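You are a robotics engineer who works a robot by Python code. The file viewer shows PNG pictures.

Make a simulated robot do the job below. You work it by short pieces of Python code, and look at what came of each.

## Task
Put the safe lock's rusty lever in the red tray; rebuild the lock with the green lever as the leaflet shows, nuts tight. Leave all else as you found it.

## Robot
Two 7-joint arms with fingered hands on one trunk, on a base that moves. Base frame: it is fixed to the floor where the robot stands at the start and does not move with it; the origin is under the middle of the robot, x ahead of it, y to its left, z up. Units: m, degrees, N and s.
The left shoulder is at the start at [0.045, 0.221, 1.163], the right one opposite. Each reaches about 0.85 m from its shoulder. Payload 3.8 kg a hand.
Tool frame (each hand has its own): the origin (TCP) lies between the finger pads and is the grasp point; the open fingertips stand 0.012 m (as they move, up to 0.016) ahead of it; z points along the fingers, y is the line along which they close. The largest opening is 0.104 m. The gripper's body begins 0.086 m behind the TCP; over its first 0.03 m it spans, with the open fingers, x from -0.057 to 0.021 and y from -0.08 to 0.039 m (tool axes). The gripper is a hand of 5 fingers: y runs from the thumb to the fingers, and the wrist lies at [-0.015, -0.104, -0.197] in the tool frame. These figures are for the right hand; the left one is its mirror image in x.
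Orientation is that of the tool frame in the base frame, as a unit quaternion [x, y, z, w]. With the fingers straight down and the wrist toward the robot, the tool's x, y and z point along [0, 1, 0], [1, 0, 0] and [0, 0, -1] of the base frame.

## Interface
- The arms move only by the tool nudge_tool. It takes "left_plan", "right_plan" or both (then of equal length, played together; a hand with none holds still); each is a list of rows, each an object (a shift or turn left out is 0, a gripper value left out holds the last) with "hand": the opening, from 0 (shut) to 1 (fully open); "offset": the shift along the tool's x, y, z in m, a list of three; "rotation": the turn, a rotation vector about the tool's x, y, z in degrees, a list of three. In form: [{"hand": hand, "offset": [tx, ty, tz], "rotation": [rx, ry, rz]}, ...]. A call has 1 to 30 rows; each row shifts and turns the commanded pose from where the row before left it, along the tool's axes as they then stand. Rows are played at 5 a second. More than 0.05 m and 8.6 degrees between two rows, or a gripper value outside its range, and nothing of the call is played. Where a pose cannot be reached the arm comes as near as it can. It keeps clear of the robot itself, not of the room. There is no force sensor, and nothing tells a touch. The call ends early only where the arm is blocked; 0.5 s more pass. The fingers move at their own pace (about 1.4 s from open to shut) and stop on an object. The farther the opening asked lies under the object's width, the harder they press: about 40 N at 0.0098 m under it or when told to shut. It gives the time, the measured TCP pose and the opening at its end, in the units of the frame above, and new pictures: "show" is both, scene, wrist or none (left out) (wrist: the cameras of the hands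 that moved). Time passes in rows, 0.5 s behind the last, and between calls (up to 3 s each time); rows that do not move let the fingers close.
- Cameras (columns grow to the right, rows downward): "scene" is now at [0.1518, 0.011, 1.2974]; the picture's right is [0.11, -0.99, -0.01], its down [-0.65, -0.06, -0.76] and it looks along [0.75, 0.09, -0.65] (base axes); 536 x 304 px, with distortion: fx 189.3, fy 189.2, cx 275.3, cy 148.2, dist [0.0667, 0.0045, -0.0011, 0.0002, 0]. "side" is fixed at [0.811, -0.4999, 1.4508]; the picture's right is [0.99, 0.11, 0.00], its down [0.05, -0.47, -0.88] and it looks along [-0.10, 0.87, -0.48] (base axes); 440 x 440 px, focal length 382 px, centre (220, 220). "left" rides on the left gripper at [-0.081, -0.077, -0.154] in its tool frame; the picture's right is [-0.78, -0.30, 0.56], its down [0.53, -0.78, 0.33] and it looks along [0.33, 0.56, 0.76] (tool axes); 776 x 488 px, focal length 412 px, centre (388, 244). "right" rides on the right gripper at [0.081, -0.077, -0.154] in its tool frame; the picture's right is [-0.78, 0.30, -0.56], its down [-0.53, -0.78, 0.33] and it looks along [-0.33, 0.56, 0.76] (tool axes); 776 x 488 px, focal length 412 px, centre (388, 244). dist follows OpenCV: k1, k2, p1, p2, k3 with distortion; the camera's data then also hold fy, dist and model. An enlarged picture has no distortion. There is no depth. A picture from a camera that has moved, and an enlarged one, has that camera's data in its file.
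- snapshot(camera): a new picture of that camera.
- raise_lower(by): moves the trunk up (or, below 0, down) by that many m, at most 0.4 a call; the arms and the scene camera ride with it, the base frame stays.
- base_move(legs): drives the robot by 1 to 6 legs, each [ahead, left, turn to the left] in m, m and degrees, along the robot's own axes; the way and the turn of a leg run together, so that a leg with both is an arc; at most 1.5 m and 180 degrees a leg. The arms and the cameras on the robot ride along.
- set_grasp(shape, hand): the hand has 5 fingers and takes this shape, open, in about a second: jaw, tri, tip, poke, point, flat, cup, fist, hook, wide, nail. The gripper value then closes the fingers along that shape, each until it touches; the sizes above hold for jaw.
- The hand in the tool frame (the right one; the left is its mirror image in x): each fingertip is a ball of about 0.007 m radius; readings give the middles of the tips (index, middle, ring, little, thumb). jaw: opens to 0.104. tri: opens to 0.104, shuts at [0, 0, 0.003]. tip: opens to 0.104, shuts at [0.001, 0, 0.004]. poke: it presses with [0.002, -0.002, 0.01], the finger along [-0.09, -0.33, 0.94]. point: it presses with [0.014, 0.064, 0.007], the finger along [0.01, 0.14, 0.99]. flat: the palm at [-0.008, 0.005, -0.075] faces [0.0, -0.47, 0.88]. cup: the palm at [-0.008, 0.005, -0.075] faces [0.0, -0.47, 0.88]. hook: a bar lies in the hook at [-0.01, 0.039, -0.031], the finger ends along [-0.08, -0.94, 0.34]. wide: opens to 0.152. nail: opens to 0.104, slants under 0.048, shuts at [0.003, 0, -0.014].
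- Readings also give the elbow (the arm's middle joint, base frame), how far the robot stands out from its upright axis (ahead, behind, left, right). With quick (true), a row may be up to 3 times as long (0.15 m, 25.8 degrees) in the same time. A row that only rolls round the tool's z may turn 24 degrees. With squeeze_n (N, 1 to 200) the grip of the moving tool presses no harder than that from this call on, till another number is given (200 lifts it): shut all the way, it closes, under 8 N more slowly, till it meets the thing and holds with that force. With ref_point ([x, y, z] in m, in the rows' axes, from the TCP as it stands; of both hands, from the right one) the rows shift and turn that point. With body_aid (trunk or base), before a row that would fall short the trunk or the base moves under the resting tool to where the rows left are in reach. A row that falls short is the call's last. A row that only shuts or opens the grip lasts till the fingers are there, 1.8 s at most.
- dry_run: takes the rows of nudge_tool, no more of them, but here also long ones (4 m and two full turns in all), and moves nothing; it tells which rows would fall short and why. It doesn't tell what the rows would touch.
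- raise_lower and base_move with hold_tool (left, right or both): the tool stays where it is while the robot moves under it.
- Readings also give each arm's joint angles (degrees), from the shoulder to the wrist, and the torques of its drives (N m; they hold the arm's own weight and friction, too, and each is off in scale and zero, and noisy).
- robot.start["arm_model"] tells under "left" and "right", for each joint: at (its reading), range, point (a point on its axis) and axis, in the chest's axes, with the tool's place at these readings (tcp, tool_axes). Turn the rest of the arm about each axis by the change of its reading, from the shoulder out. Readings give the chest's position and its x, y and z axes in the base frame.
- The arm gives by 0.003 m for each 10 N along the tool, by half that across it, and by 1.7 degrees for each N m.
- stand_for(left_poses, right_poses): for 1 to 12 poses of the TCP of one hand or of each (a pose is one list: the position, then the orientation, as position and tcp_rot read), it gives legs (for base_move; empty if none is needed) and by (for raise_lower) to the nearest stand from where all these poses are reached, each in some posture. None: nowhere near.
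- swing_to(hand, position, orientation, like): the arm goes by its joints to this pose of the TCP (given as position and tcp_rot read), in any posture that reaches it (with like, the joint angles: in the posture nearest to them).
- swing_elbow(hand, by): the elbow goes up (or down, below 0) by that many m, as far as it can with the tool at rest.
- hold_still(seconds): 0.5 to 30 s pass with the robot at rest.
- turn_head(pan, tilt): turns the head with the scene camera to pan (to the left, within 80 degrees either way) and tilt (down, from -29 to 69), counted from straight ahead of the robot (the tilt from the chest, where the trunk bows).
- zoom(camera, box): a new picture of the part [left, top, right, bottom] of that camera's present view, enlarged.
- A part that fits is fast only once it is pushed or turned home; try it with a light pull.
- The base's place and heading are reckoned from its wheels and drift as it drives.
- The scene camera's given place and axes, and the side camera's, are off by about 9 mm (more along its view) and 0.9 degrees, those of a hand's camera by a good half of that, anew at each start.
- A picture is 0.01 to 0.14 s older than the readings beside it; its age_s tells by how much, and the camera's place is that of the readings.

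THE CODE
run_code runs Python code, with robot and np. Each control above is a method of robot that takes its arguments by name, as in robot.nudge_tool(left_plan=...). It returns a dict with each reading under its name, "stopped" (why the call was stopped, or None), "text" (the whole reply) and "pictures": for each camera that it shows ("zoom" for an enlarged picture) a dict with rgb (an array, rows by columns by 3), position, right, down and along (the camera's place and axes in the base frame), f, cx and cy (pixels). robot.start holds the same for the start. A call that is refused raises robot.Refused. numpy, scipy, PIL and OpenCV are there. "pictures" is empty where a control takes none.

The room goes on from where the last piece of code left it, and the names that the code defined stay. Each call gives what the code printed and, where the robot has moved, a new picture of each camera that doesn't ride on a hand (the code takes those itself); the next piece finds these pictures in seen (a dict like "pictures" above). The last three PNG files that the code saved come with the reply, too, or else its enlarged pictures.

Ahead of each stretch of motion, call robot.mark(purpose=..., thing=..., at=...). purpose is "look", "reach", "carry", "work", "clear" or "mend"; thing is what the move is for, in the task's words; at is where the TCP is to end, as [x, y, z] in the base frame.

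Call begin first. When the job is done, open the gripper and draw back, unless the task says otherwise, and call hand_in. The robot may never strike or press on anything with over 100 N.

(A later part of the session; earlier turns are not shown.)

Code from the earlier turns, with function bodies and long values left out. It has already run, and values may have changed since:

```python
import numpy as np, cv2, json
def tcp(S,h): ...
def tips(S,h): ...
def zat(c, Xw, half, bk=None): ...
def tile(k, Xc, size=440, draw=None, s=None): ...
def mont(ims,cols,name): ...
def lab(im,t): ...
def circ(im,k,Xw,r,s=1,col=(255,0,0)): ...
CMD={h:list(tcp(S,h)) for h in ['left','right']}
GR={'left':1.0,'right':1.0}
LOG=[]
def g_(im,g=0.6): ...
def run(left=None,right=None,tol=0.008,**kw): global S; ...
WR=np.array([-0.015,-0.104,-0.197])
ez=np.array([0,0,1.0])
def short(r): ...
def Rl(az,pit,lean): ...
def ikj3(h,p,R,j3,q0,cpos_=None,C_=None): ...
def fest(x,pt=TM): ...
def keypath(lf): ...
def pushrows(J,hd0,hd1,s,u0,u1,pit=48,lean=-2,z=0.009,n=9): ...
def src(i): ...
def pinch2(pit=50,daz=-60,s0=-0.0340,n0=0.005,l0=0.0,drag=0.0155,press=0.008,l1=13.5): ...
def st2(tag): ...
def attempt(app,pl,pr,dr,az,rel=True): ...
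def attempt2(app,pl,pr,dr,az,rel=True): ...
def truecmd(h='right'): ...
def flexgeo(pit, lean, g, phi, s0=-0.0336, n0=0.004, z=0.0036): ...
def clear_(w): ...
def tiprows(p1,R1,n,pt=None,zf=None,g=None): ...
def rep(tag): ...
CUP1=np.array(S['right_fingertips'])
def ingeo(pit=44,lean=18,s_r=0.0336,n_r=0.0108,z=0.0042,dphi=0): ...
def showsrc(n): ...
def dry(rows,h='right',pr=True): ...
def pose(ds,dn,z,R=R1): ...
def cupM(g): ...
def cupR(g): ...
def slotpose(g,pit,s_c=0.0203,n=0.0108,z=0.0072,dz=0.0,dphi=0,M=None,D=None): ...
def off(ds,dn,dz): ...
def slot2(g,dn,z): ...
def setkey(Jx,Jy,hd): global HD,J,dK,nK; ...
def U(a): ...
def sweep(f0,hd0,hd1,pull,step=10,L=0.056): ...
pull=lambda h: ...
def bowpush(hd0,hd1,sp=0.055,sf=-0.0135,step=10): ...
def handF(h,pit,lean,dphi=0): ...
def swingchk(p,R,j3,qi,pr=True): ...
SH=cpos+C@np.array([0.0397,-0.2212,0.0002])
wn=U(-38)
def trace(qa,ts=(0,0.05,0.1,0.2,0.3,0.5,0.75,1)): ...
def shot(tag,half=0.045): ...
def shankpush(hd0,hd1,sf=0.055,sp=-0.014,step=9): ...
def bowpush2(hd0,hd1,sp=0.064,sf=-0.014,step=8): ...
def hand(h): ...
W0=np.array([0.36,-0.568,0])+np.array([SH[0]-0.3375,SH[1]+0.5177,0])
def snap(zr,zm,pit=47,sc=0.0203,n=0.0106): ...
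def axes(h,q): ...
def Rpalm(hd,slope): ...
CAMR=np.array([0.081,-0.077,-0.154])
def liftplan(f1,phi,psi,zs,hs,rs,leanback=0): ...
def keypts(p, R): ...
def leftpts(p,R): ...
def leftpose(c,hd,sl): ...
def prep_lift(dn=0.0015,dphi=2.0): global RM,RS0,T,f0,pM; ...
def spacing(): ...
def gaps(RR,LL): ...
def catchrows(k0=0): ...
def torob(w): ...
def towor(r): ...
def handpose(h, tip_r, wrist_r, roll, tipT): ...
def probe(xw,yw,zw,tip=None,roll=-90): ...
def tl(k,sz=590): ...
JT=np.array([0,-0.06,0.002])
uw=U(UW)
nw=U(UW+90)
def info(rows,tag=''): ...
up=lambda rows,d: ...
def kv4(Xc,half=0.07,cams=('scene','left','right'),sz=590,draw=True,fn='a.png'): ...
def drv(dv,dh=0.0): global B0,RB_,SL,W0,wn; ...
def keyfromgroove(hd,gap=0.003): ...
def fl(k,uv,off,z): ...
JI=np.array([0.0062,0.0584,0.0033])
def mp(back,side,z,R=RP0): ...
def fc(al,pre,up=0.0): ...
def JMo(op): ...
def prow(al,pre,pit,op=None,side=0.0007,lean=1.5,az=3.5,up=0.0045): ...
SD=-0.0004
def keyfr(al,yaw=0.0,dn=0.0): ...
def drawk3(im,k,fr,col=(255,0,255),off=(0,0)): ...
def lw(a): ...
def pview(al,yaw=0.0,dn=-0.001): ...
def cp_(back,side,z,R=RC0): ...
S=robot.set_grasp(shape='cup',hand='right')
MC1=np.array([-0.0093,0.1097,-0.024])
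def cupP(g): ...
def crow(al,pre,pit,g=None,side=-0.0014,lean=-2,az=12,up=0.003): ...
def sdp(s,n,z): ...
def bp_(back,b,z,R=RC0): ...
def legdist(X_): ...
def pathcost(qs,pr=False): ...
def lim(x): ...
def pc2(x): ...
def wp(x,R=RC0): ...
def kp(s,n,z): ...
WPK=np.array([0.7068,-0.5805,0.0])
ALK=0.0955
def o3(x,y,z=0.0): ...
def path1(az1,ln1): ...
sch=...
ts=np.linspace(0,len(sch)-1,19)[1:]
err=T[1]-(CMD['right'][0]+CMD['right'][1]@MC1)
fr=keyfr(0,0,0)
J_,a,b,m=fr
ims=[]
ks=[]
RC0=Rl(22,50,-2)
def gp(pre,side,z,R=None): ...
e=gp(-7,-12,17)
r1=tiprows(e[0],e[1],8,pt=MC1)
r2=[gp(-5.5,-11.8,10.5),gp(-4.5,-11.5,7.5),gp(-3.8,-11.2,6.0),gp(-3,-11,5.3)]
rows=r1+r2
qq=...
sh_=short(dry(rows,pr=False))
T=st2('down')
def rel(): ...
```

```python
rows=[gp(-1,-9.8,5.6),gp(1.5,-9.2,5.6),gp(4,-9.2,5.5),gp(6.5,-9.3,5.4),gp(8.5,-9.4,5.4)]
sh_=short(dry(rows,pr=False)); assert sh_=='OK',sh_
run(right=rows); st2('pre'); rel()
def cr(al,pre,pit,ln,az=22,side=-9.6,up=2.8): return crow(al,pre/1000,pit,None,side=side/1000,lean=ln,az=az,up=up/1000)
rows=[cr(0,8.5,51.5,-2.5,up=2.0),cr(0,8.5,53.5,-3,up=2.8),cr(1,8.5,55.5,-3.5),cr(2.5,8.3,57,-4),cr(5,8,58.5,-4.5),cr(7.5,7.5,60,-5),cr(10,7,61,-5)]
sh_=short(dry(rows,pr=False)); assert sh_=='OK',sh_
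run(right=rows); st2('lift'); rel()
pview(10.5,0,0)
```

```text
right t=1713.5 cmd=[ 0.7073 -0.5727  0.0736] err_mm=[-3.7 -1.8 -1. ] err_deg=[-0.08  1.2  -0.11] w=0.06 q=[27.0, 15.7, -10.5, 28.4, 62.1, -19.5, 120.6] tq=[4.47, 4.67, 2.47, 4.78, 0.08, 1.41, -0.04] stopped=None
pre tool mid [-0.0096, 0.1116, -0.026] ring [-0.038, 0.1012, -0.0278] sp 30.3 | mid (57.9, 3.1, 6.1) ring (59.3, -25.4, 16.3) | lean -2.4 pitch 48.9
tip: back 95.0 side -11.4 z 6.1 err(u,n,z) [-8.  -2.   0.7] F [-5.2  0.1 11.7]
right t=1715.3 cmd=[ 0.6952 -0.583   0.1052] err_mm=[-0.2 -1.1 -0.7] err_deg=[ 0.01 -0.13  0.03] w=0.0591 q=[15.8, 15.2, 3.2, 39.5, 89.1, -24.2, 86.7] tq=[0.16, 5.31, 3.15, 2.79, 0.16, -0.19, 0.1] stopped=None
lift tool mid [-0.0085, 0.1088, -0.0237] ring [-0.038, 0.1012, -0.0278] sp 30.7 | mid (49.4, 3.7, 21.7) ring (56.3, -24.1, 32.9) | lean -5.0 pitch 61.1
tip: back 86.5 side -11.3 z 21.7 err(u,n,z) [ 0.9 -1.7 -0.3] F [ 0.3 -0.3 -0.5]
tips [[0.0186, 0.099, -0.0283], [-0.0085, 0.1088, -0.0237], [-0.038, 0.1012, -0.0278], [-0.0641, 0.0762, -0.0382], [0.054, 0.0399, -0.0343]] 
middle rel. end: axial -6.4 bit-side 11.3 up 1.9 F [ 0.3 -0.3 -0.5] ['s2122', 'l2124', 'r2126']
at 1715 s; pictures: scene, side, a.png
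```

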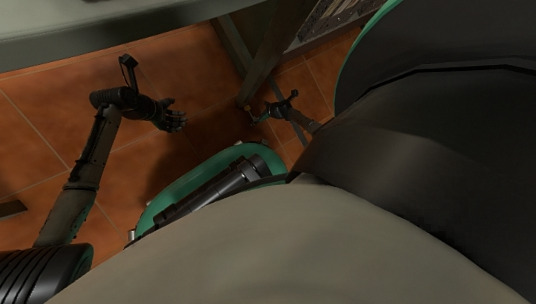

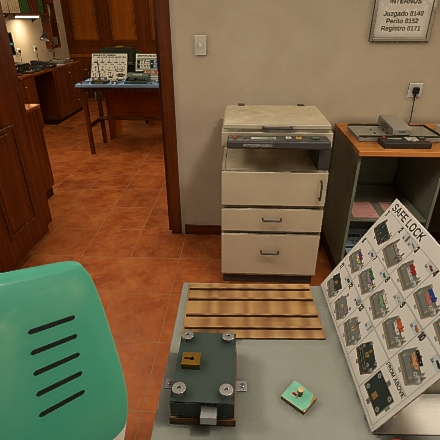

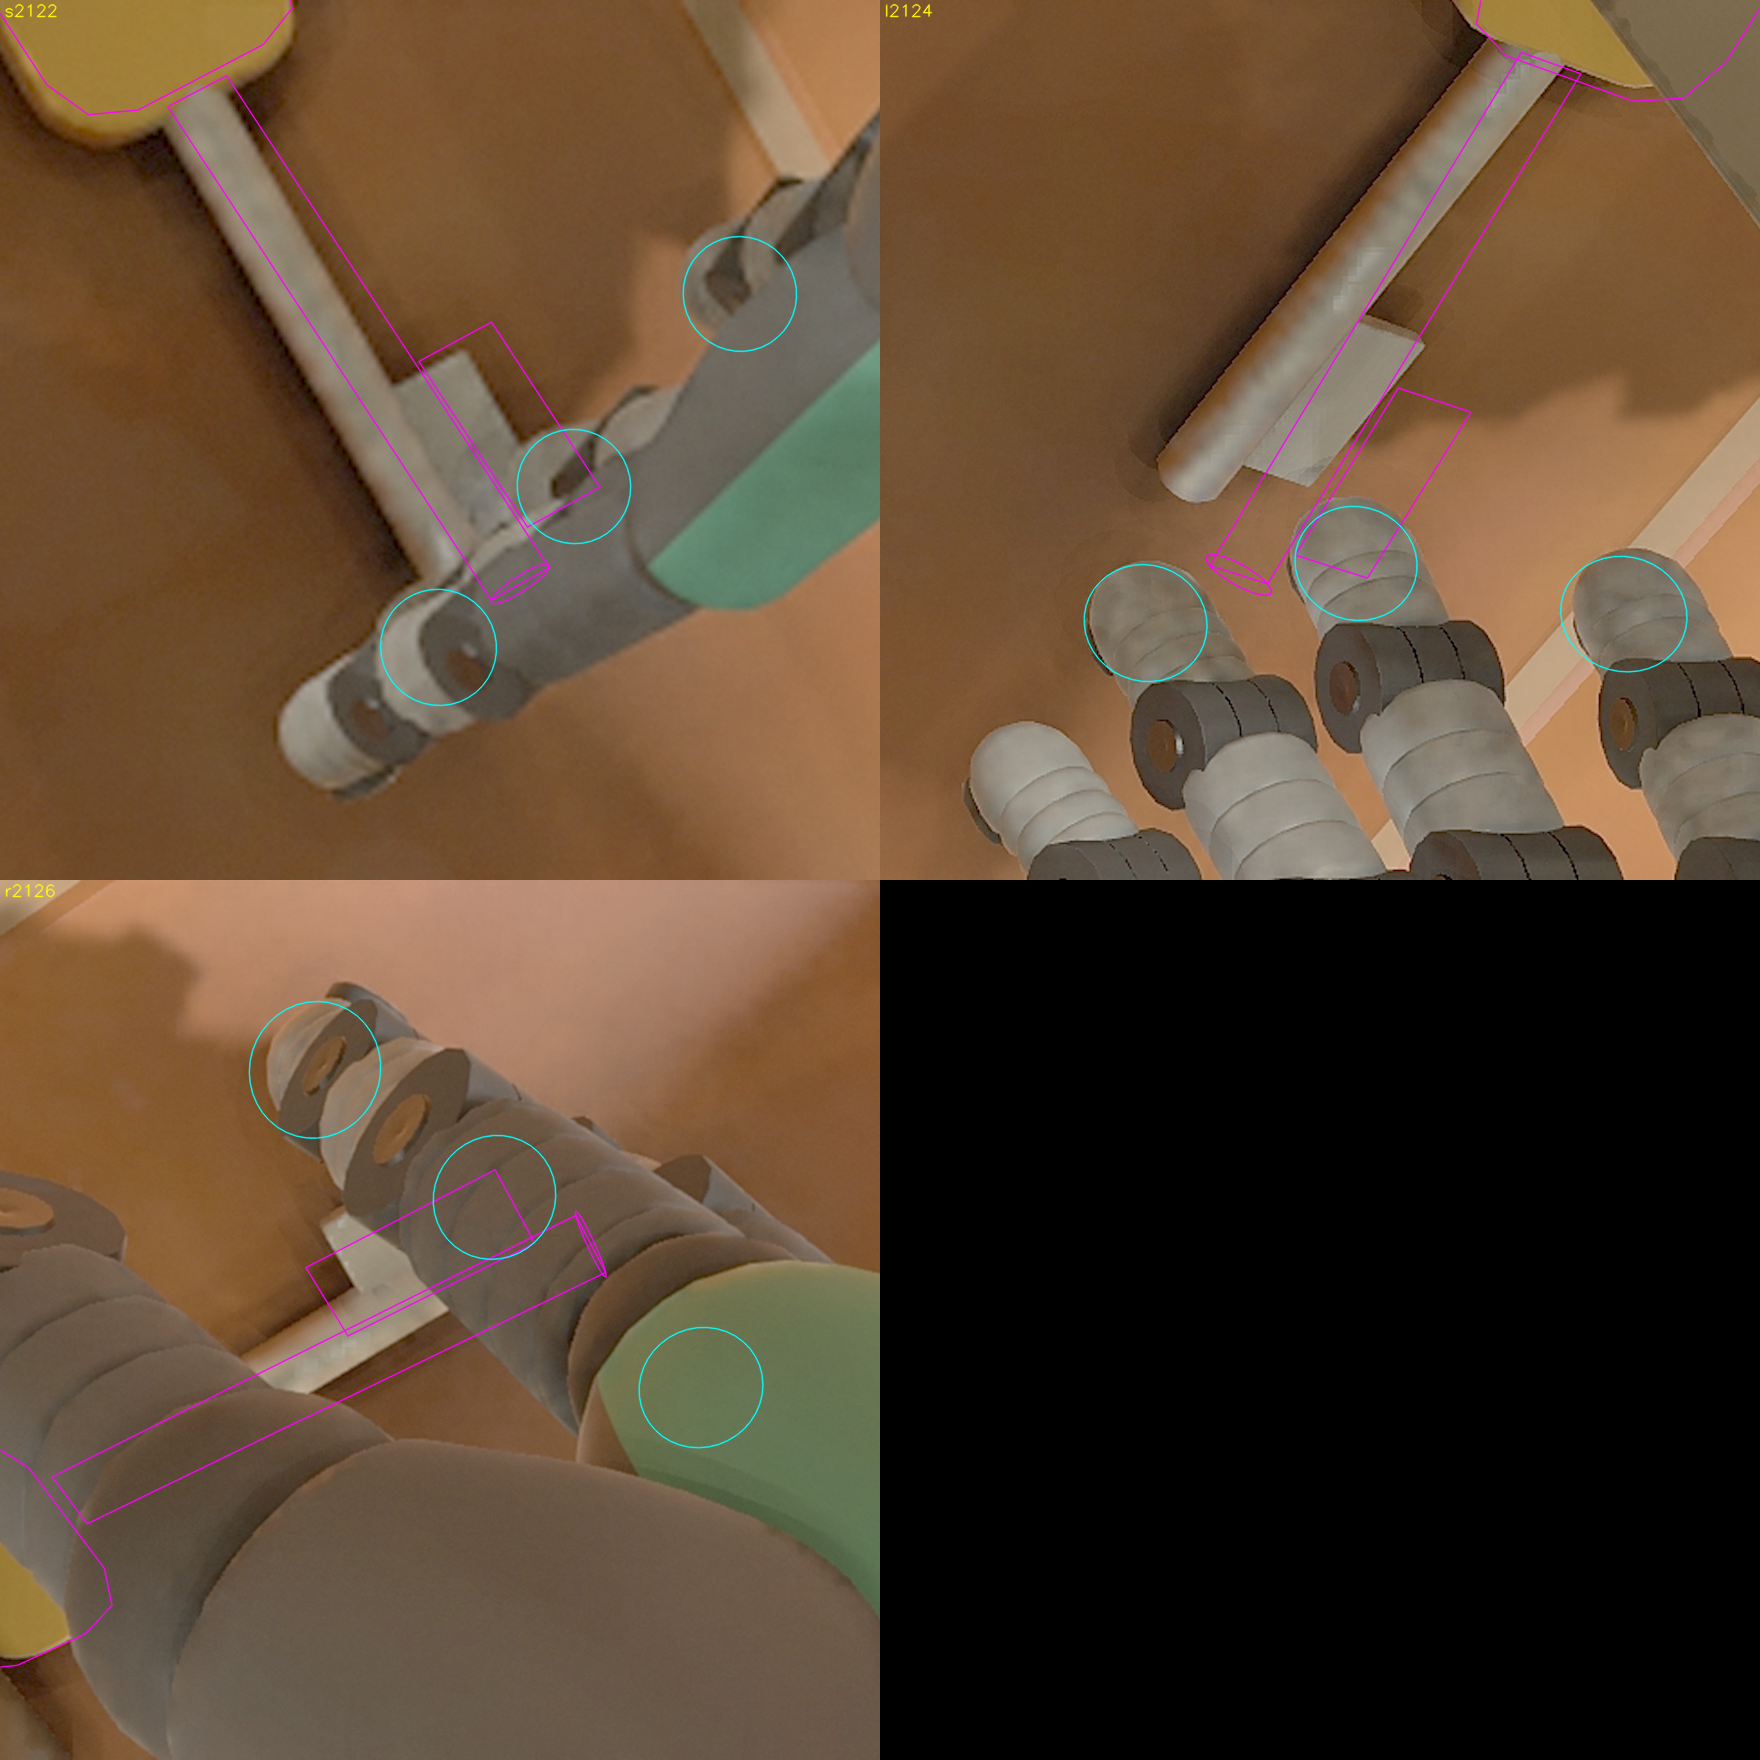

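```python
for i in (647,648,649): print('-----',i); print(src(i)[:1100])
print('SD',SD,'wn',wn,'JMo',JMo(0.104),JI(0.104) if callable(JI) else JI, JT if not callable(JT) else JT(0.104))
ALK=0.1005
def jr(al,pre,pit,ln,az,side=0.0,up=4.8,op=0.104):
    R=Rl(az,pit,ln); return (fc(al,pre/1000,up/1000)+side/1000*nw-R@JMo(op),R,op/0.104)
JH=np.array([[0,-0.06,0.002],[0.0,-0.06,-0.03],[0.0,-0.05,-0.07]])
def chk(r,j3=15,q0=None):
    w=r[0]+r[1]@WR; qq,e=ikj3('right',r[0],r[1],j3,np.array([22,4,15,30,25,-18,145.]) if q0 is None else q0)
    print(qq.round(),'e%.2f'%e,'sw %.4f'%np.linalg.norm(w-SH),'wheel',int((w[:2]-W0[:2])@wn[:2]*1000),'leg thumb',np.round((legdist(JH@r[1].T+r[0])-0.009)*1000),'cam',int((legdist((r[0]+r[1]@CAMR)[None])[0]-0.03)*1000)); return qq
for az,ln,p0_ in ((3.5,1.5,45),(3.5,4,45),(10,3,45),(10,3,43),(15,3,44),(15,1,44)):
    print(az,ln,p0_,end=' '); chk(jr(0,4,p0_,ln,az))
for az,ln in ((8,-2),(15,-2),(15,-5)):
    q_=None
    for al,pit in ((12,52),(25,59),(36,65),(48,72),(60,78)):
        print(az,ln,al,pit,end=' '); q_=chk(jr(al,4,pit,ln,az),q0=q_)
```

```text
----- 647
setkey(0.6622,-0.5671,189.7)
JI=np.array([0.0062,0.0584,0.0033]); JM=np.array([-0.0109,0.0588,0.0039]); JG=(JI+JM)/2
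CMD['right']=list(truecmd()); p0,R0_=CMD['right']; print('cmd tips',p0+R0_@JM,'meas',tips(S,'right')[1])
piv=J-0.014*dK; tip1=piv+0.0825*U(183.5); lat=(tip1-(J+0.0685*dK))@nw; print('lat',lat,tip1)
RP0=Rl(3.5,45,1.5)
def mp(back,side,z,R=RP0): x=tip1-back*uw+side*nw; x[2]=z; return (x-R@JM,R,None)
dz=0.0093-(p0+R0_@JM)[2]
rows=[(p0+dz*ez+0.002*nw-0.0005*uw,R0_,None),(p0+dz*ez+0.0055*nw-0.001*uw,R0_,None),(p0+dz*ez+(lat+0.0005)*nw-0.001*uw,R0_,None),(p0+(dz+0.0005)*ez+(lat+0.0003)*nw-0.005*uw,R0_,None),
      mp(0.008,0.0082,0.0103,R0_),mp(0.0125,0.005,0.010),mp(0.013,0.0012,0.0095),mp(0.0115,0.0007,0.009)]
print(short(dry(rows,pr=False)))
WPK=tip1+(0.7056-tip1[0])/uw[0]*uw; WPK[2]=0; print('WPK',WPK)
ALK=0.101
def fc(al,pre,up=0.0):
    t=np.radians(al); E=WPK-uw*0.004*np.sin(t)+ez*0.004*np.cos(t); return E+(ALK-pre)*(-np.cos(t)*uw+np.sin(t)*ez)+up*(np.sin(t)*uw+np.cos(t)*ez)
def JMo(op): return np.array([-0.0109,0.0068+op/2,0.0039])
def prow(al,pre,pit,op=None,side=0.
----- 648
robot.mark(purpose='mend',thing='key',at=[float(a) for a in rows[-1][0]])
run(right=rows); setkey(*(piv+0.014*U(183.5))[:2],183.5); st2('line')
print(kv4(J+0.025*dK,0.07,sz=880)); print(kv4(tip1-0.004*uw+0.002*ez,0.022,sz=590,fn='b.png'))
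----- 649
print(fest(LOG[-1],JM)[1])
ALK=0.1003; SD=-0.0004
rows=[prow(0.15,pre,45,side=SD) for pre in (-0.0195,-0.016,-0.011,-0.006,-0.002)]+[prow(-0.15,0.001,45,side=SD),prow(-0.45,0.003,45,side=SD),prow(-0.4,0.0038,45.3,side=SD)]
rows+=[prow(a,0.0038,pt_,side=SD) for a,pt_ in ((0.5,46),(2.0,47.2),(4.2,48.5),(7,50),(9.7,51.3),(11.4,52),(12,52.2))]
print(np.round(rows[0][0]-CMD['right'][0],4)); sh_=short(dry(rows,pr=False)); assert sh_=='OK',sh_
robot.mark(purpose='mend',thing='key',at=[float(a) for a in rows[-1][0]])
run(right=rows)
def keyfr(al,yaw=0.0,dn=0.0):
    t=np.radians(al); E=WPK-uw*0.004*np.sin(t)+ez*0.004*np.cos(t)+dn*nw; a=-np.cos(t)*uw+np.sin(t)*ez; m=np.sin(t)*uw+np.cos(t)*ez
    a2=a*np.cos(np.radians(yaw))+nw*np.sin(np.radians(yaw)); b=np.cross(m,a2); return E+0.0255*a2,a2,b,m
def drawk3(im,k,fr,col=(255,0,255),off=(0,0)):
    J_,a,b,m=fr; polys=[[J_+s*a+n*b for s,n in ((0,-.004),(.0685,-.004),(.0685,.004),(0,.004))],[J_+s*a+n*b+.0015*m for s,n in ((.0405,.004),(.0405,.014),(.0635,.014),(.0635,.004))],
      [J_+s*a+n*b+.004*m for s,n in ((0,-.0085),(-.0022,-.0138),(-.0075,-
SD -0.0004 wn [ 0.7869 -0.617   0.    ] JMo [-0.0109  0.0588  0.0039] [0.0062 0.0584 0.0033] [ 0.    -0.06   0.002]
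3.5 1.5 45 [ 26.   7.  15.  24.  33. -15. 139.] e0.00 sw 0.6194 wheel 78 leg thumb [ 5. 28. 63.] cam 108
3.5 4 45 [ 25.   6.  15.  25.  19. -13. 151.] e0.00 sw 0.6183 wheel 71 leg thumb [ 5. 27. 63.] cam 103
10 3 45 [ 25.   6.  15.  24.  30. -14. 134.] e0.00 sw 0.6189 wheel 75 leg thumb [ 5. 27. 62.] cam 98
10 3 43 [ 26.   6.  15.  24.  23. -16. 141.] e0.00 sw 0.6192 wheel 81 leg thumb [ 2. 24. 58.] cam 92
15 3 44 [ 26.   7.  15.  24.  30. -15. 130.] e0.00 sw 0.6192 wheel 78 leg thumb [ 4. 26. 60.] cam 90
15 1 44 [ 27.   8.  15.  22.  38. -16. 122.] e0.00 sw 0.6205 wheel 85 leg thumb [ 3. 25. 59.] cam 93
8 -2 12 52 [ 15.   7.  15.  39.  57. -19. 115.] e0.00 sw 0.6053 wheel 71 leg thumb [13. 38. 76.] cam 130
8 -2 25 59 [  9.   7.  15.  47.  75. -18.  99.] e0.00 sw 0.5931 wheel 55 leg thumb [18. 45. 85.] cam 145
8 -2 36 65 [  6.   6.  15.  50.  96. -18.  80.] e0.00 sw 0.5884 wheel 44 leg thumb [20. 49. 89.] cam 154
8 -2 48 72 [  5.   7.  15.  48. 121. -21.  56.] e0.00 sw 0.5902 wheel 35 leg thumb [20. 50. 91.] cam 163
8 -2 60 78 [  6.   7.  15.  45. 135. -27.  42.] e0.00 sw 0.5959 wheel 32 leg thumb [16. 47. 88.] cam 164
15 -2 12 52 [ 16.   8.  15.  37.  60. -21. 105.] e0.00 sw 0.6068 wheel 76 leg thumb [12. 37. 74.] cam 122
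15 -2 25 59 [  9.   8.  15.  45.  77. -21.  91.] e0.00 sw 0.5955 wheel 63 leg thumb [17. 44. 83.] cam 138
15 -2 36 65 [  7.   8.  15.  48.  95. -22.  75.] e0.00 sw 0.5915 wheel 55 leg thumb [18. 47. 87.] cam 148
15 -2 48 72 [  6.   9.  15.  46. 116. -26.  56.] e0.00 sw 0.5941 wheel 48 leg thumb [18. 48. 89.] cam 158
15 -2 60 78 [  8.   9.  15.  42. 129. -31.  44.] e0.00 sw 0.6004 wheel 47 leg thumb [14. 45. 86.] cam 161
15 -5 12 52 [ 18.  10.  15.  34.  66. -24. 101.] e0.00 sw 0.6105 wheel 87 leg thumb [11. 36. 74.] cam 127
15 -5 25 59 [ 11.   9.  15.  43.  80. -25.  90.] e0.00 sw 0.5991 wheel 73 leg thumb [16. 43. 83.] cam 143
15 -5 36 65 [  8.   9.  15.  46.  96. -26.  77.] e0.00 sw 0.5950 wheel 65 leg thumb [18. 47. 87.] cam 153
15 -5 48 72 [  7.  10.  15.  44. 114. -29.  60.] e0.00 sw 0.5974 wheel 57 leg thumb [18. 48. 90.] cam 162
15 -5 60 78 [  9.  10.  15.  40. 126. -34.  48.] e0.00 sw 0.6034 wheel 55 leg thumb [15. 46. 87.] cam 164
at 1715 s; pictures: none, as the robot has not moved
```

```python
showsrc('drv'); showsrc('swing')
SH0,W00=SH.copy(),W0.copy()
for dv in ((0,0),(0.010,-0.010),(0.016,-0.004),(0.02,0.0)):
    print('dv',dv)
    for al,pit,ln,az in ((0,45,0.5,9),(12,52,-1.5,9),(25,59,-3,9.5),(36,65,-4.5,10),(60,78,-4.5,10)):
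        r=jr(al,4,pit,ln,az); p=r[0]-np.array([dv[0],dv[1],0]); w=p+r[1]@WR; qq,e=ikj3('right',p,r[1],15,np.array([15,7,15,40,70,-20,100.]))
        print('  ',al,qq.round(),'sw %.4f'%np.linalg.norm(w-SH),'wheel',int((w[:2]-W0[:2])@wn[:2]*1000))
print(short(dry([(CMD['right'][0]-0.05*uw+0.02*ez,CMD['right'][1],None),jr(0,-15,45,0.5,9,up=25),jr(0,4,45,0.5,9)],pr=False)))
print(S['stands out'],tcp(S,'left')[0])
```

```text
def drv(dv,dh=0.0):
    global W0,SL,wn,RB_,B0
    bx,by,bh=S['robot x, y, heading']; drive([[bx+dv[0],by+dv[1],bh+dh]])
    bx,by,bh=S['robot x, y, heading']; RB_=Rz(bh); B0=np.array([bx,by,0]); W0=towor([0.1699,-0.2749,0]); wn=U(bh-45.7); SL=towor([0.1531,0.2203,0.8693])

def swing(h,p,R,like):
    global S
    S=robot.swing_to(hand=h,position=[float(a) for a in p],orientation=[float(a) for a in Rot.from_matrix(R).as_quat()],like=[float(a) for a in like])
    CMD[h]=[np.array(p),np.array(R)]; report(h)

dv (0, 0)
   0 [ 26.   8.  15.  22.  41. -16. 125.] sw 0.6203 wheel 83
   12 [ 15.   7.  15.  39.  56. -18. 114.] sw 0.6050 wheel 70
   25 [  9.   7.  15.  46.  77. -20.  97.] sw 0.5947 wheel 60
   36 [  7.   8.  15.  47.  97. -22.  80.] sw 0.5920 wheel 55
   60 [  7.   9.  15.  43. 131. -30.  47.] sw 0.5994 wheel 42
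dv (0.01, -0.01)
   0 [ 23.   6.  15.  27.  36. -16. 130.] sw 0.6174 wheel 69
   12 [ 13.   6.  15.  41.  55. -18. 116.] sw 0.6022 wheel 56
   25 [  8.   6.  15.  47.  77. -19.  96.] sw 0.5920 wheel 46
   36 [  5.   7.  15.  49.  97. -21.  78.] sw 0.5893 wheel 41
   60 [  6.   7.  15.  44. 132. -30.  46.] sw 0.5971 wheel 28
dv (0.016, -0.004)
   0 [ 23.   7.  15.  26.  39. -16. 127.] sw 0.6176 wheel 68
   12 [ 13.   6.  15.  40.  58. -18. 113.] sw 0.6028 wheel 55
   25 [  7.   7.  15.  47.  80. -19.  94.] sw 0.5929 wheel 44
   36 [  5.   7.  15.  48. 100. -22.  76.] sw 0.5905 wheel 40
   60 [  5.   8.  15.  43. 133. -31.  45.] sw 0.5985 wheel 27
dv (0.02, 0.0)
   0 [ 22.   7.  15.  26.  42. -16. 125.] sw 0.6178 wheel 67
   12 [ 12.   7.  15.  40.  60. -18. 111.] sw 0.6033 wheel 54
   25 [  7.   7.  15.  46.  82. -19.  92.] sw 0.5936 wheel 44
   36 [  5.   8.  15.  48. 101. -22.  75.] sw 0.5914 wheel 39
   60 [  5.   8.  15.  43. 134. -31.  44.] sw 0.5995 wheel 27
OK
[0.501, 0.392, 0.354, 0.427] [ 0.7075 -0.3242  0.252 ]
at 1715 s; pictures: scene, side
```

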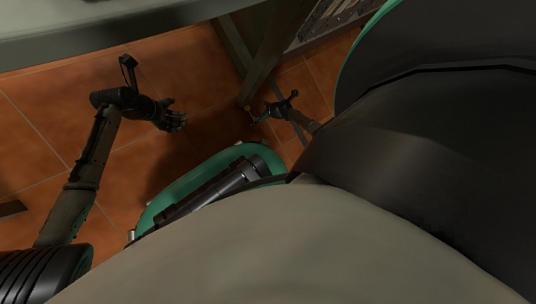

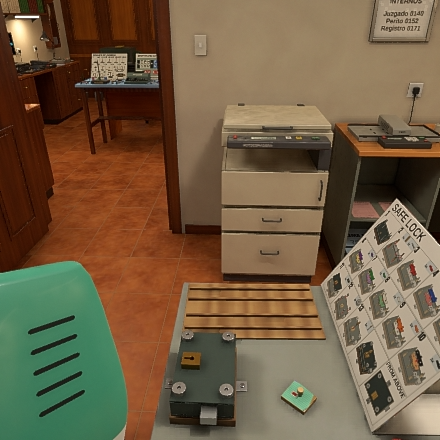

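```python
ALK=0.1003
JM0=JMo(0.104)
def jp(back,side,z,R):  # middle tip: back = mm behind first contact
    x=WPK-uw*(ALK+back/1000)+nw*side/1000; x[2]=z/1000; return (x-R@JM0,R,None)
RH=Rl(12,55,-2); RJ0=Rl(7,45,1.5)
h=jp(-12,0,50,RH); print('TCP',np.round(h[0],3),'cup tip',np.round(h[0]+RH@MC1,3),'jaw thumb',np.round(h[0]+RH@JT,3)); chk(h,5)
r1=tiprows(h[0],h[1],4,pt=MC1); sh_=short(dry(r1,pr=False)); assert sh_=='OK',sh_
robot.mark(purpose='mend',thing='key',at=[float(a) for a in jp(0,0.7,8,RJ0)[0]])
run(right=r1)
S=robot.set_grasp(shape='jaw',hand='right'); GR['right']=1.0; print(S['stopped'],S['right_fingertips'])
CMD['right']=list(truecmd())
e=jp(9,1.5,20,Rl(8,47,1)); r2=tiprows(e[0],e[1],5,pt=JM0)+[jp(9,1.5,13,RJ0),jp(8,1.5,10.3,RJ0),jp(6,1.5,9.3,RJ0)]
sh_=short(dry(r2,pr=False)); assert sh_=='OK',sh_
run(right=r2); st2('line')
def rel(pt=None):
    pt=JM0 if pt is None else pt
    T=tips(S,'right'); v=T[1]-WPK; err=T[1]-(CMD['right'][0]+CMD['right'][1]@pt)
    print('tip: back %.1f side %.1f z %.1f'%(-v@uw*1000,v@nw*1000,v[2]*1000),'err(u,n,z)',np.round([err@uw*1000,err@nw*1000,err[2]*1000],1),'F',fest(LOG[-1],pt)[1])
rel(); setkey(*(WPK-0.0255*uw)[:2],183.5)
fr=keyfr(0,0,0); tp=fr[0]+0.0685*fr[1]; ims=[]; T=tips(S,'right')
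for c in ('scene','left','right'):
    kk=zat(c,tp+0.004*uw,0.03); im=np.ascontiguousarray(g_(tile(kk,None,880),0.5)); lab(im,kk); drawk3(im,kk,fr)
    for i in (0,1,2): circ(im,kk,T[i],0.0065,1,(0,255,255))
    ims.append(im)
mont(ims,2,'a.png')
```

```text
TCP [ 0.651 -0.592  0.1  ] cup tip [ 0.568 -0.597  0.024] jaw thumb [ 0.687 -0.586  0.148]
[  8.  12.   5.  49.  61. -18. 120.] e0.00 sw 0.5884 wheel 70 leg thumb [11. 37. 76.] cam 130
right t=1716.5 cmd=[ 0.6512 -0.5919  0.1   ] err_mm=[ 0.4 -0.7  1.2] err_deg=[ 0.09 -0.3   0.24] w=0.059 q=[7.5, 16.5, -4.3, 49.9, 65.3, -14.0, 125.9] tq=[-1.39, 5.44, 2.9, 2.88, 0.04, 0.37, 0.06] stopped=None
None [[0.0057, 0.0591, 0.0029], [-0.0115, 0.0613, 0.0046], [-0.0285, 0.064, -0.0005], [-0.0456, 0.0592, -0.0199], [0.0039, -0.0565, 0.0032]]
right t=1719.4 cmd=[ 0.6403 -0.5904  0.0539] err_mm=[ 0.7 -0.5  0.4] err_deg=[ 0.16  0.03 -0.18] w=0.0978 q=[22.7, 9.1, 4.2, 26.8, 37.8, -14.0, 141.9] tq=[1.03, 4.5, 1.77, 1.57, -0.15, 0.18, 0.13] stopped=None
line tool mid [-0.0111, 0.0591, 0.0044] ring [-0.028, 0.0594, 0.0003] sp 17.4 | mid (67.4, -10.5, 9.2) ring (70.2, -27.5, 11.5) | lean 1.3 pitch 45.0
tip: back 105.5 side 1.4 z 9.2 err(u,n,z) [ 0.8 -0.1 -0.1] F [-0.2  0.5  2.8]
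at 1720 s; pictures: scene, side, a.png
```

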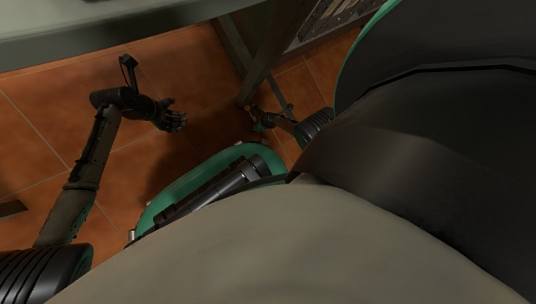

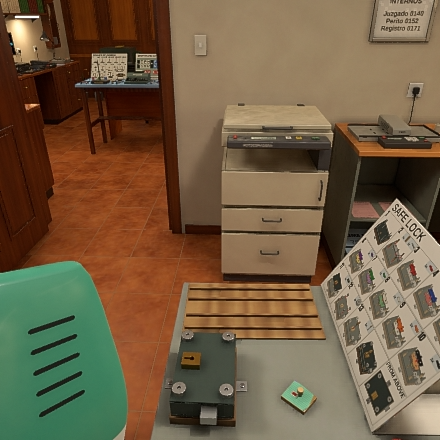

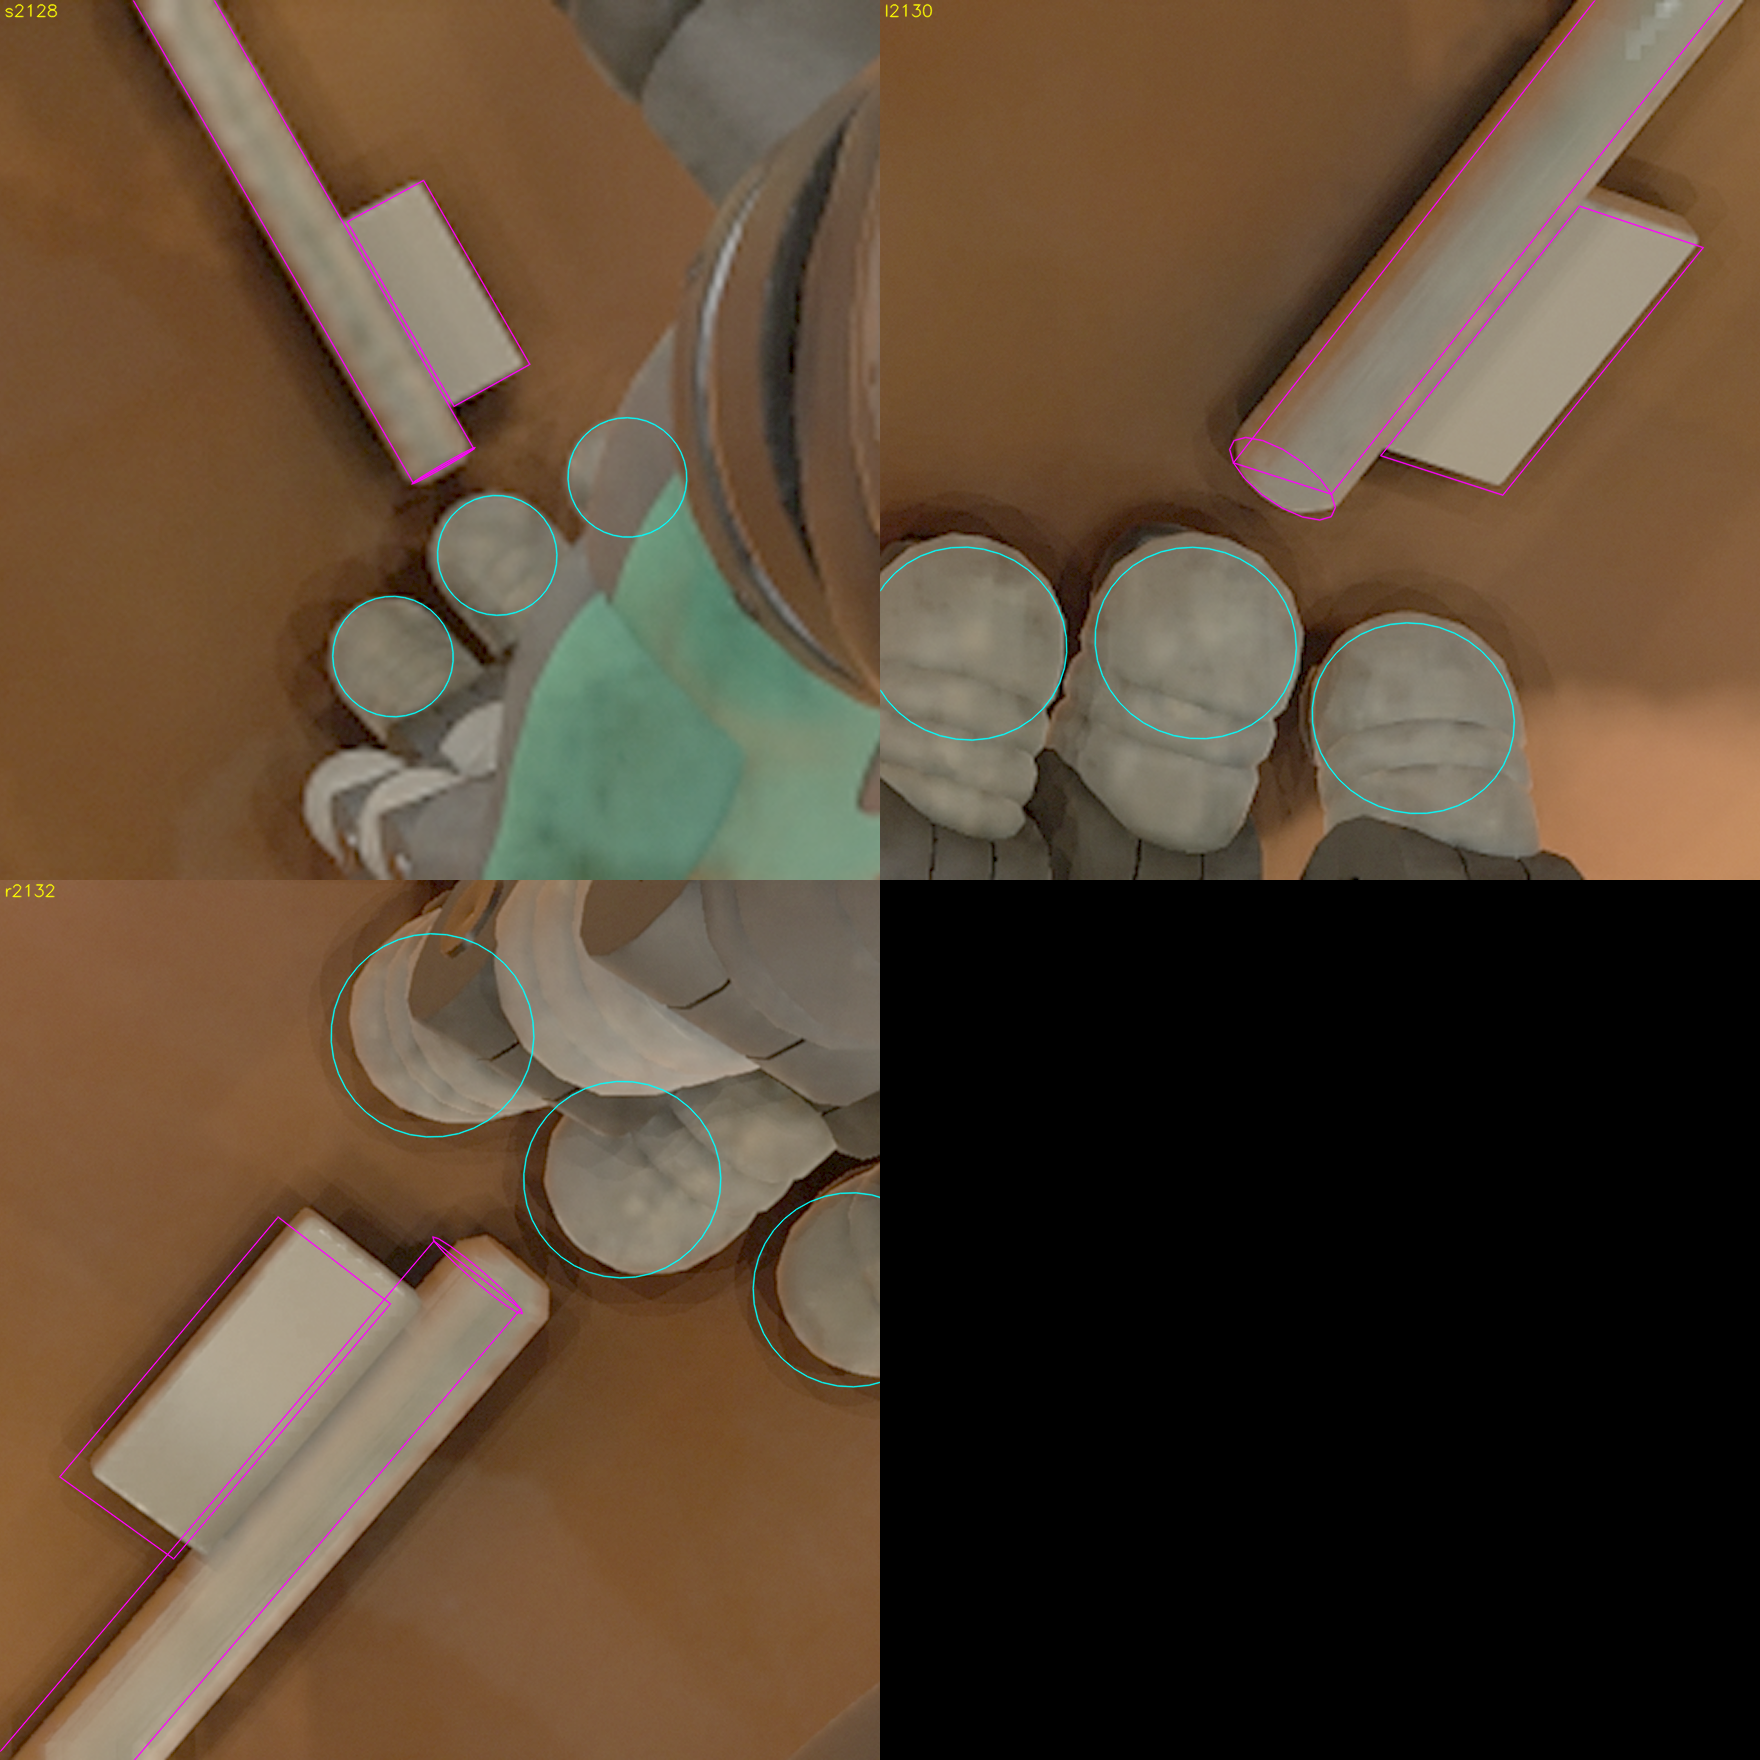

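```python
SDv=1.0
rows=[jp(3,1.1,8.7,RJ0),jp(0.2,SDv,8.3,RJ0),jp(-2.4,SDv,8.1,RJ0),jp(-3.9,SDv,8.1,Rl(7,45.3,1.5))]
sch=[(0.5,46,1,7.5),(2,47.2,0,8),(4.2,48.5,-1,8.5),(7,50,-2,9),(10,51.3,-3,9.5),(13,52.8,-3.8,10),(16,54.3,-4.4,10),(19.5,56,-5,10),(23,57.8,-5,10),(26.5,59.5,-5,10),(30,61.2,-5,10),(33,62.6,-5,10),(35,63.5,-5,10),(36,64,-5,10)]
rows+=[jr(al,np.interp(al,[0,12,36],[4.0,4.0,3.7]),pit,ln,az,side=SDv,up=4.5)[:2]+(None,) for al,pit,ln,az in sch]
q_=np.array(S['right_joint angles'],float)
for r in rows[3::2]: q_=chk(r,5,q_)
sh_=short(dry(rows,pr=False)); assert sh_=='OK',sh_
robot.mark(purpose='mend',thing='key',at=[float(a) for a in rows[-1][0]])
run(right=rows); st2('piv36'); rel(); pview(36,0,0)
```

```text
[ 26.   9.   5.  22.  41. -13. 137.] e0.00 sw 0.6201 wheel 78 leg thumb [ 5. 28. 63.] cam 105
[ 23.  10.   5.  26.  51. -14. 127.] e0.00 sw 0.6176 wheel 77 leg thumb [ 7. 31. 67.] cam 112
[ 19.  11.   5.  32.  62. -16. 118.] e0.00 sw 0.6123 wheel 76 leg thumb [11. 35. 72.] cam 123
[ 15.  12.   5.  37.  71. -18. 110.] e0.00 sw 0.6069 wheel 75 leg thumb [13. 39. 77.] cam 132
[ 12.  12.   5.  41.  81. -19. 103.] e0.00 sw 0.6015 wheel 72 leg thumb [16. 42. 81.] cam 141
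[  9.  13.   5.  45.  90. -18.  95.] e0.00 sw 0.5959 wheel 65 leg thumb [18. 45. 85.] cam 148
[  7.  13.   5.  47. 100. -18.  87.] e0.00 sw 0.5920 wheel 60 leg thumb [18. 46. 86.] cam 153
[  6.  13.   5.  48. 104. -18.  83.] e0.00 sw 0.5907 wheel 58 leg thumb [18. 47. 87.] cam 154
right t=1726.1 cmd=[ 0.6537 -0.5958  0.1171] err_mm=[-0.2  0.7  0. ] err_deg=[0.21 0.13 0.06] w=0.0978 q=[6.2, 8.5, 14.3, 48.7, 92.5, -22.2, 84.8] tq=[-1.14, 4.32, 3.13, 3.23, 0.23, -0.35, 0.12] stopped=None
piv36 tool mid [-0.0111, 0.0591, 0.0044] ring [-0.028, 0.0594, 0.0003] sp 17.4 | mid (52.3, -2.1, 63.3) ring (58.0, -18.3, 66.4) | lean -5.2 pitch 63.9
tip: back 77.8 side 2.1 z 63.3 err(u,n,z) [ 0.   1.1 -0.3] F [ 0.5 -0.5 -3. ]
tips [[0.0059, 0.0587, 0.0032], [-0.0111, 0.0591, 0.0044], [-0.028, 0.0594, 0.0003], [-0.0446, 0.0571, -0.0192], [-0.0005, -0.0585, 0.0017]] 
middle rel. end: axial 2.4 bit-side -2.1 up 4.3 F [ 0.5 -0.5 -3. ] ['s2134', 'l2136', 'r2138']
at 1727 s; pictures: scene, side, a.png
```

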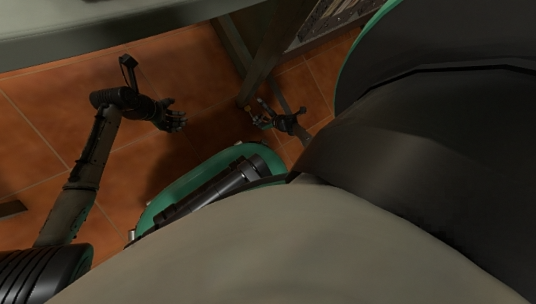

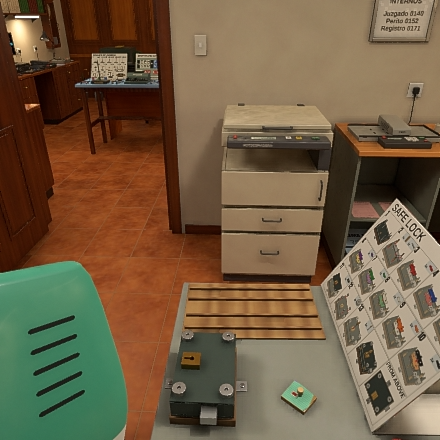

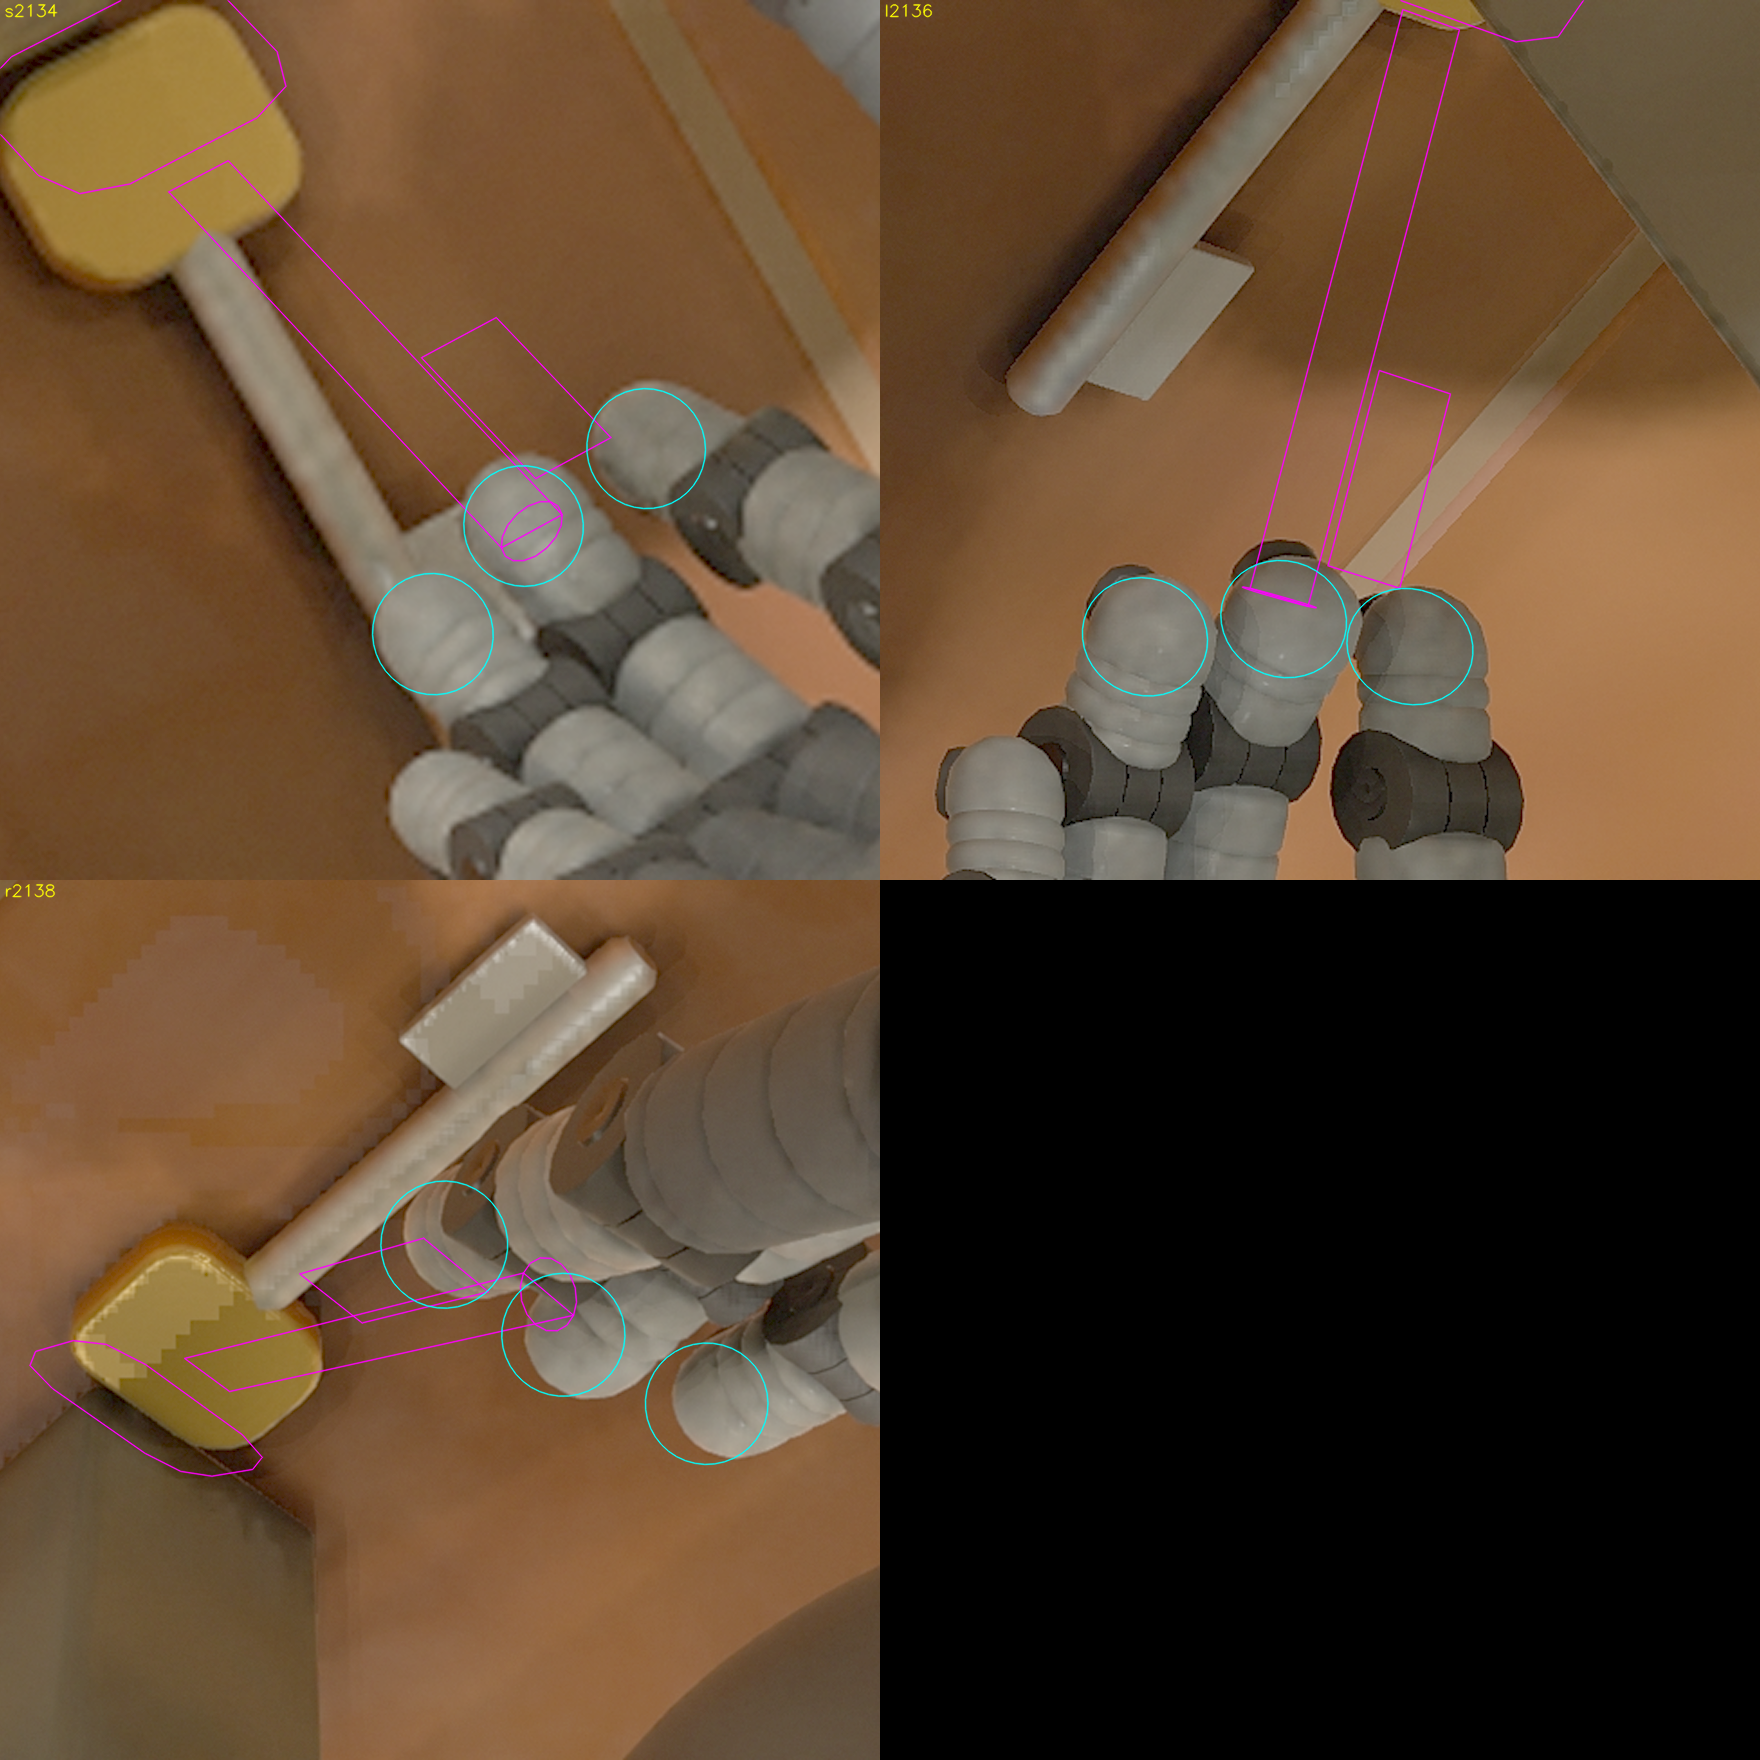

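```python
fr=keyfr(0,0,0); J_,a,b,m=fr; ims=[]; ks=[]
for c in ('scene','left'):
    kk=zat(c,J_+0.05*a,0.05); im=np.ascontiguousarray(g_(tile(kk,None,880),0.5)); lab(im,kk); drawk3(im,kk,fr); ims.append(im); ks.append(kk)
for c in ('scene','right'):
    kk=zat(c,J_-0.012*a,0.03); im=np.ascontiguousarray(g_(tile(kk,None,880),0.45)); lab(im,kk); drawk3(im,kk,fr); ims.append(im); ks.append(kk)
mont(ims,2,'a.png'); print(ks)
```

```text
['s2140', 'l2142', 's2144', 'r2146']
at 1729 s; pictures: a.png
```

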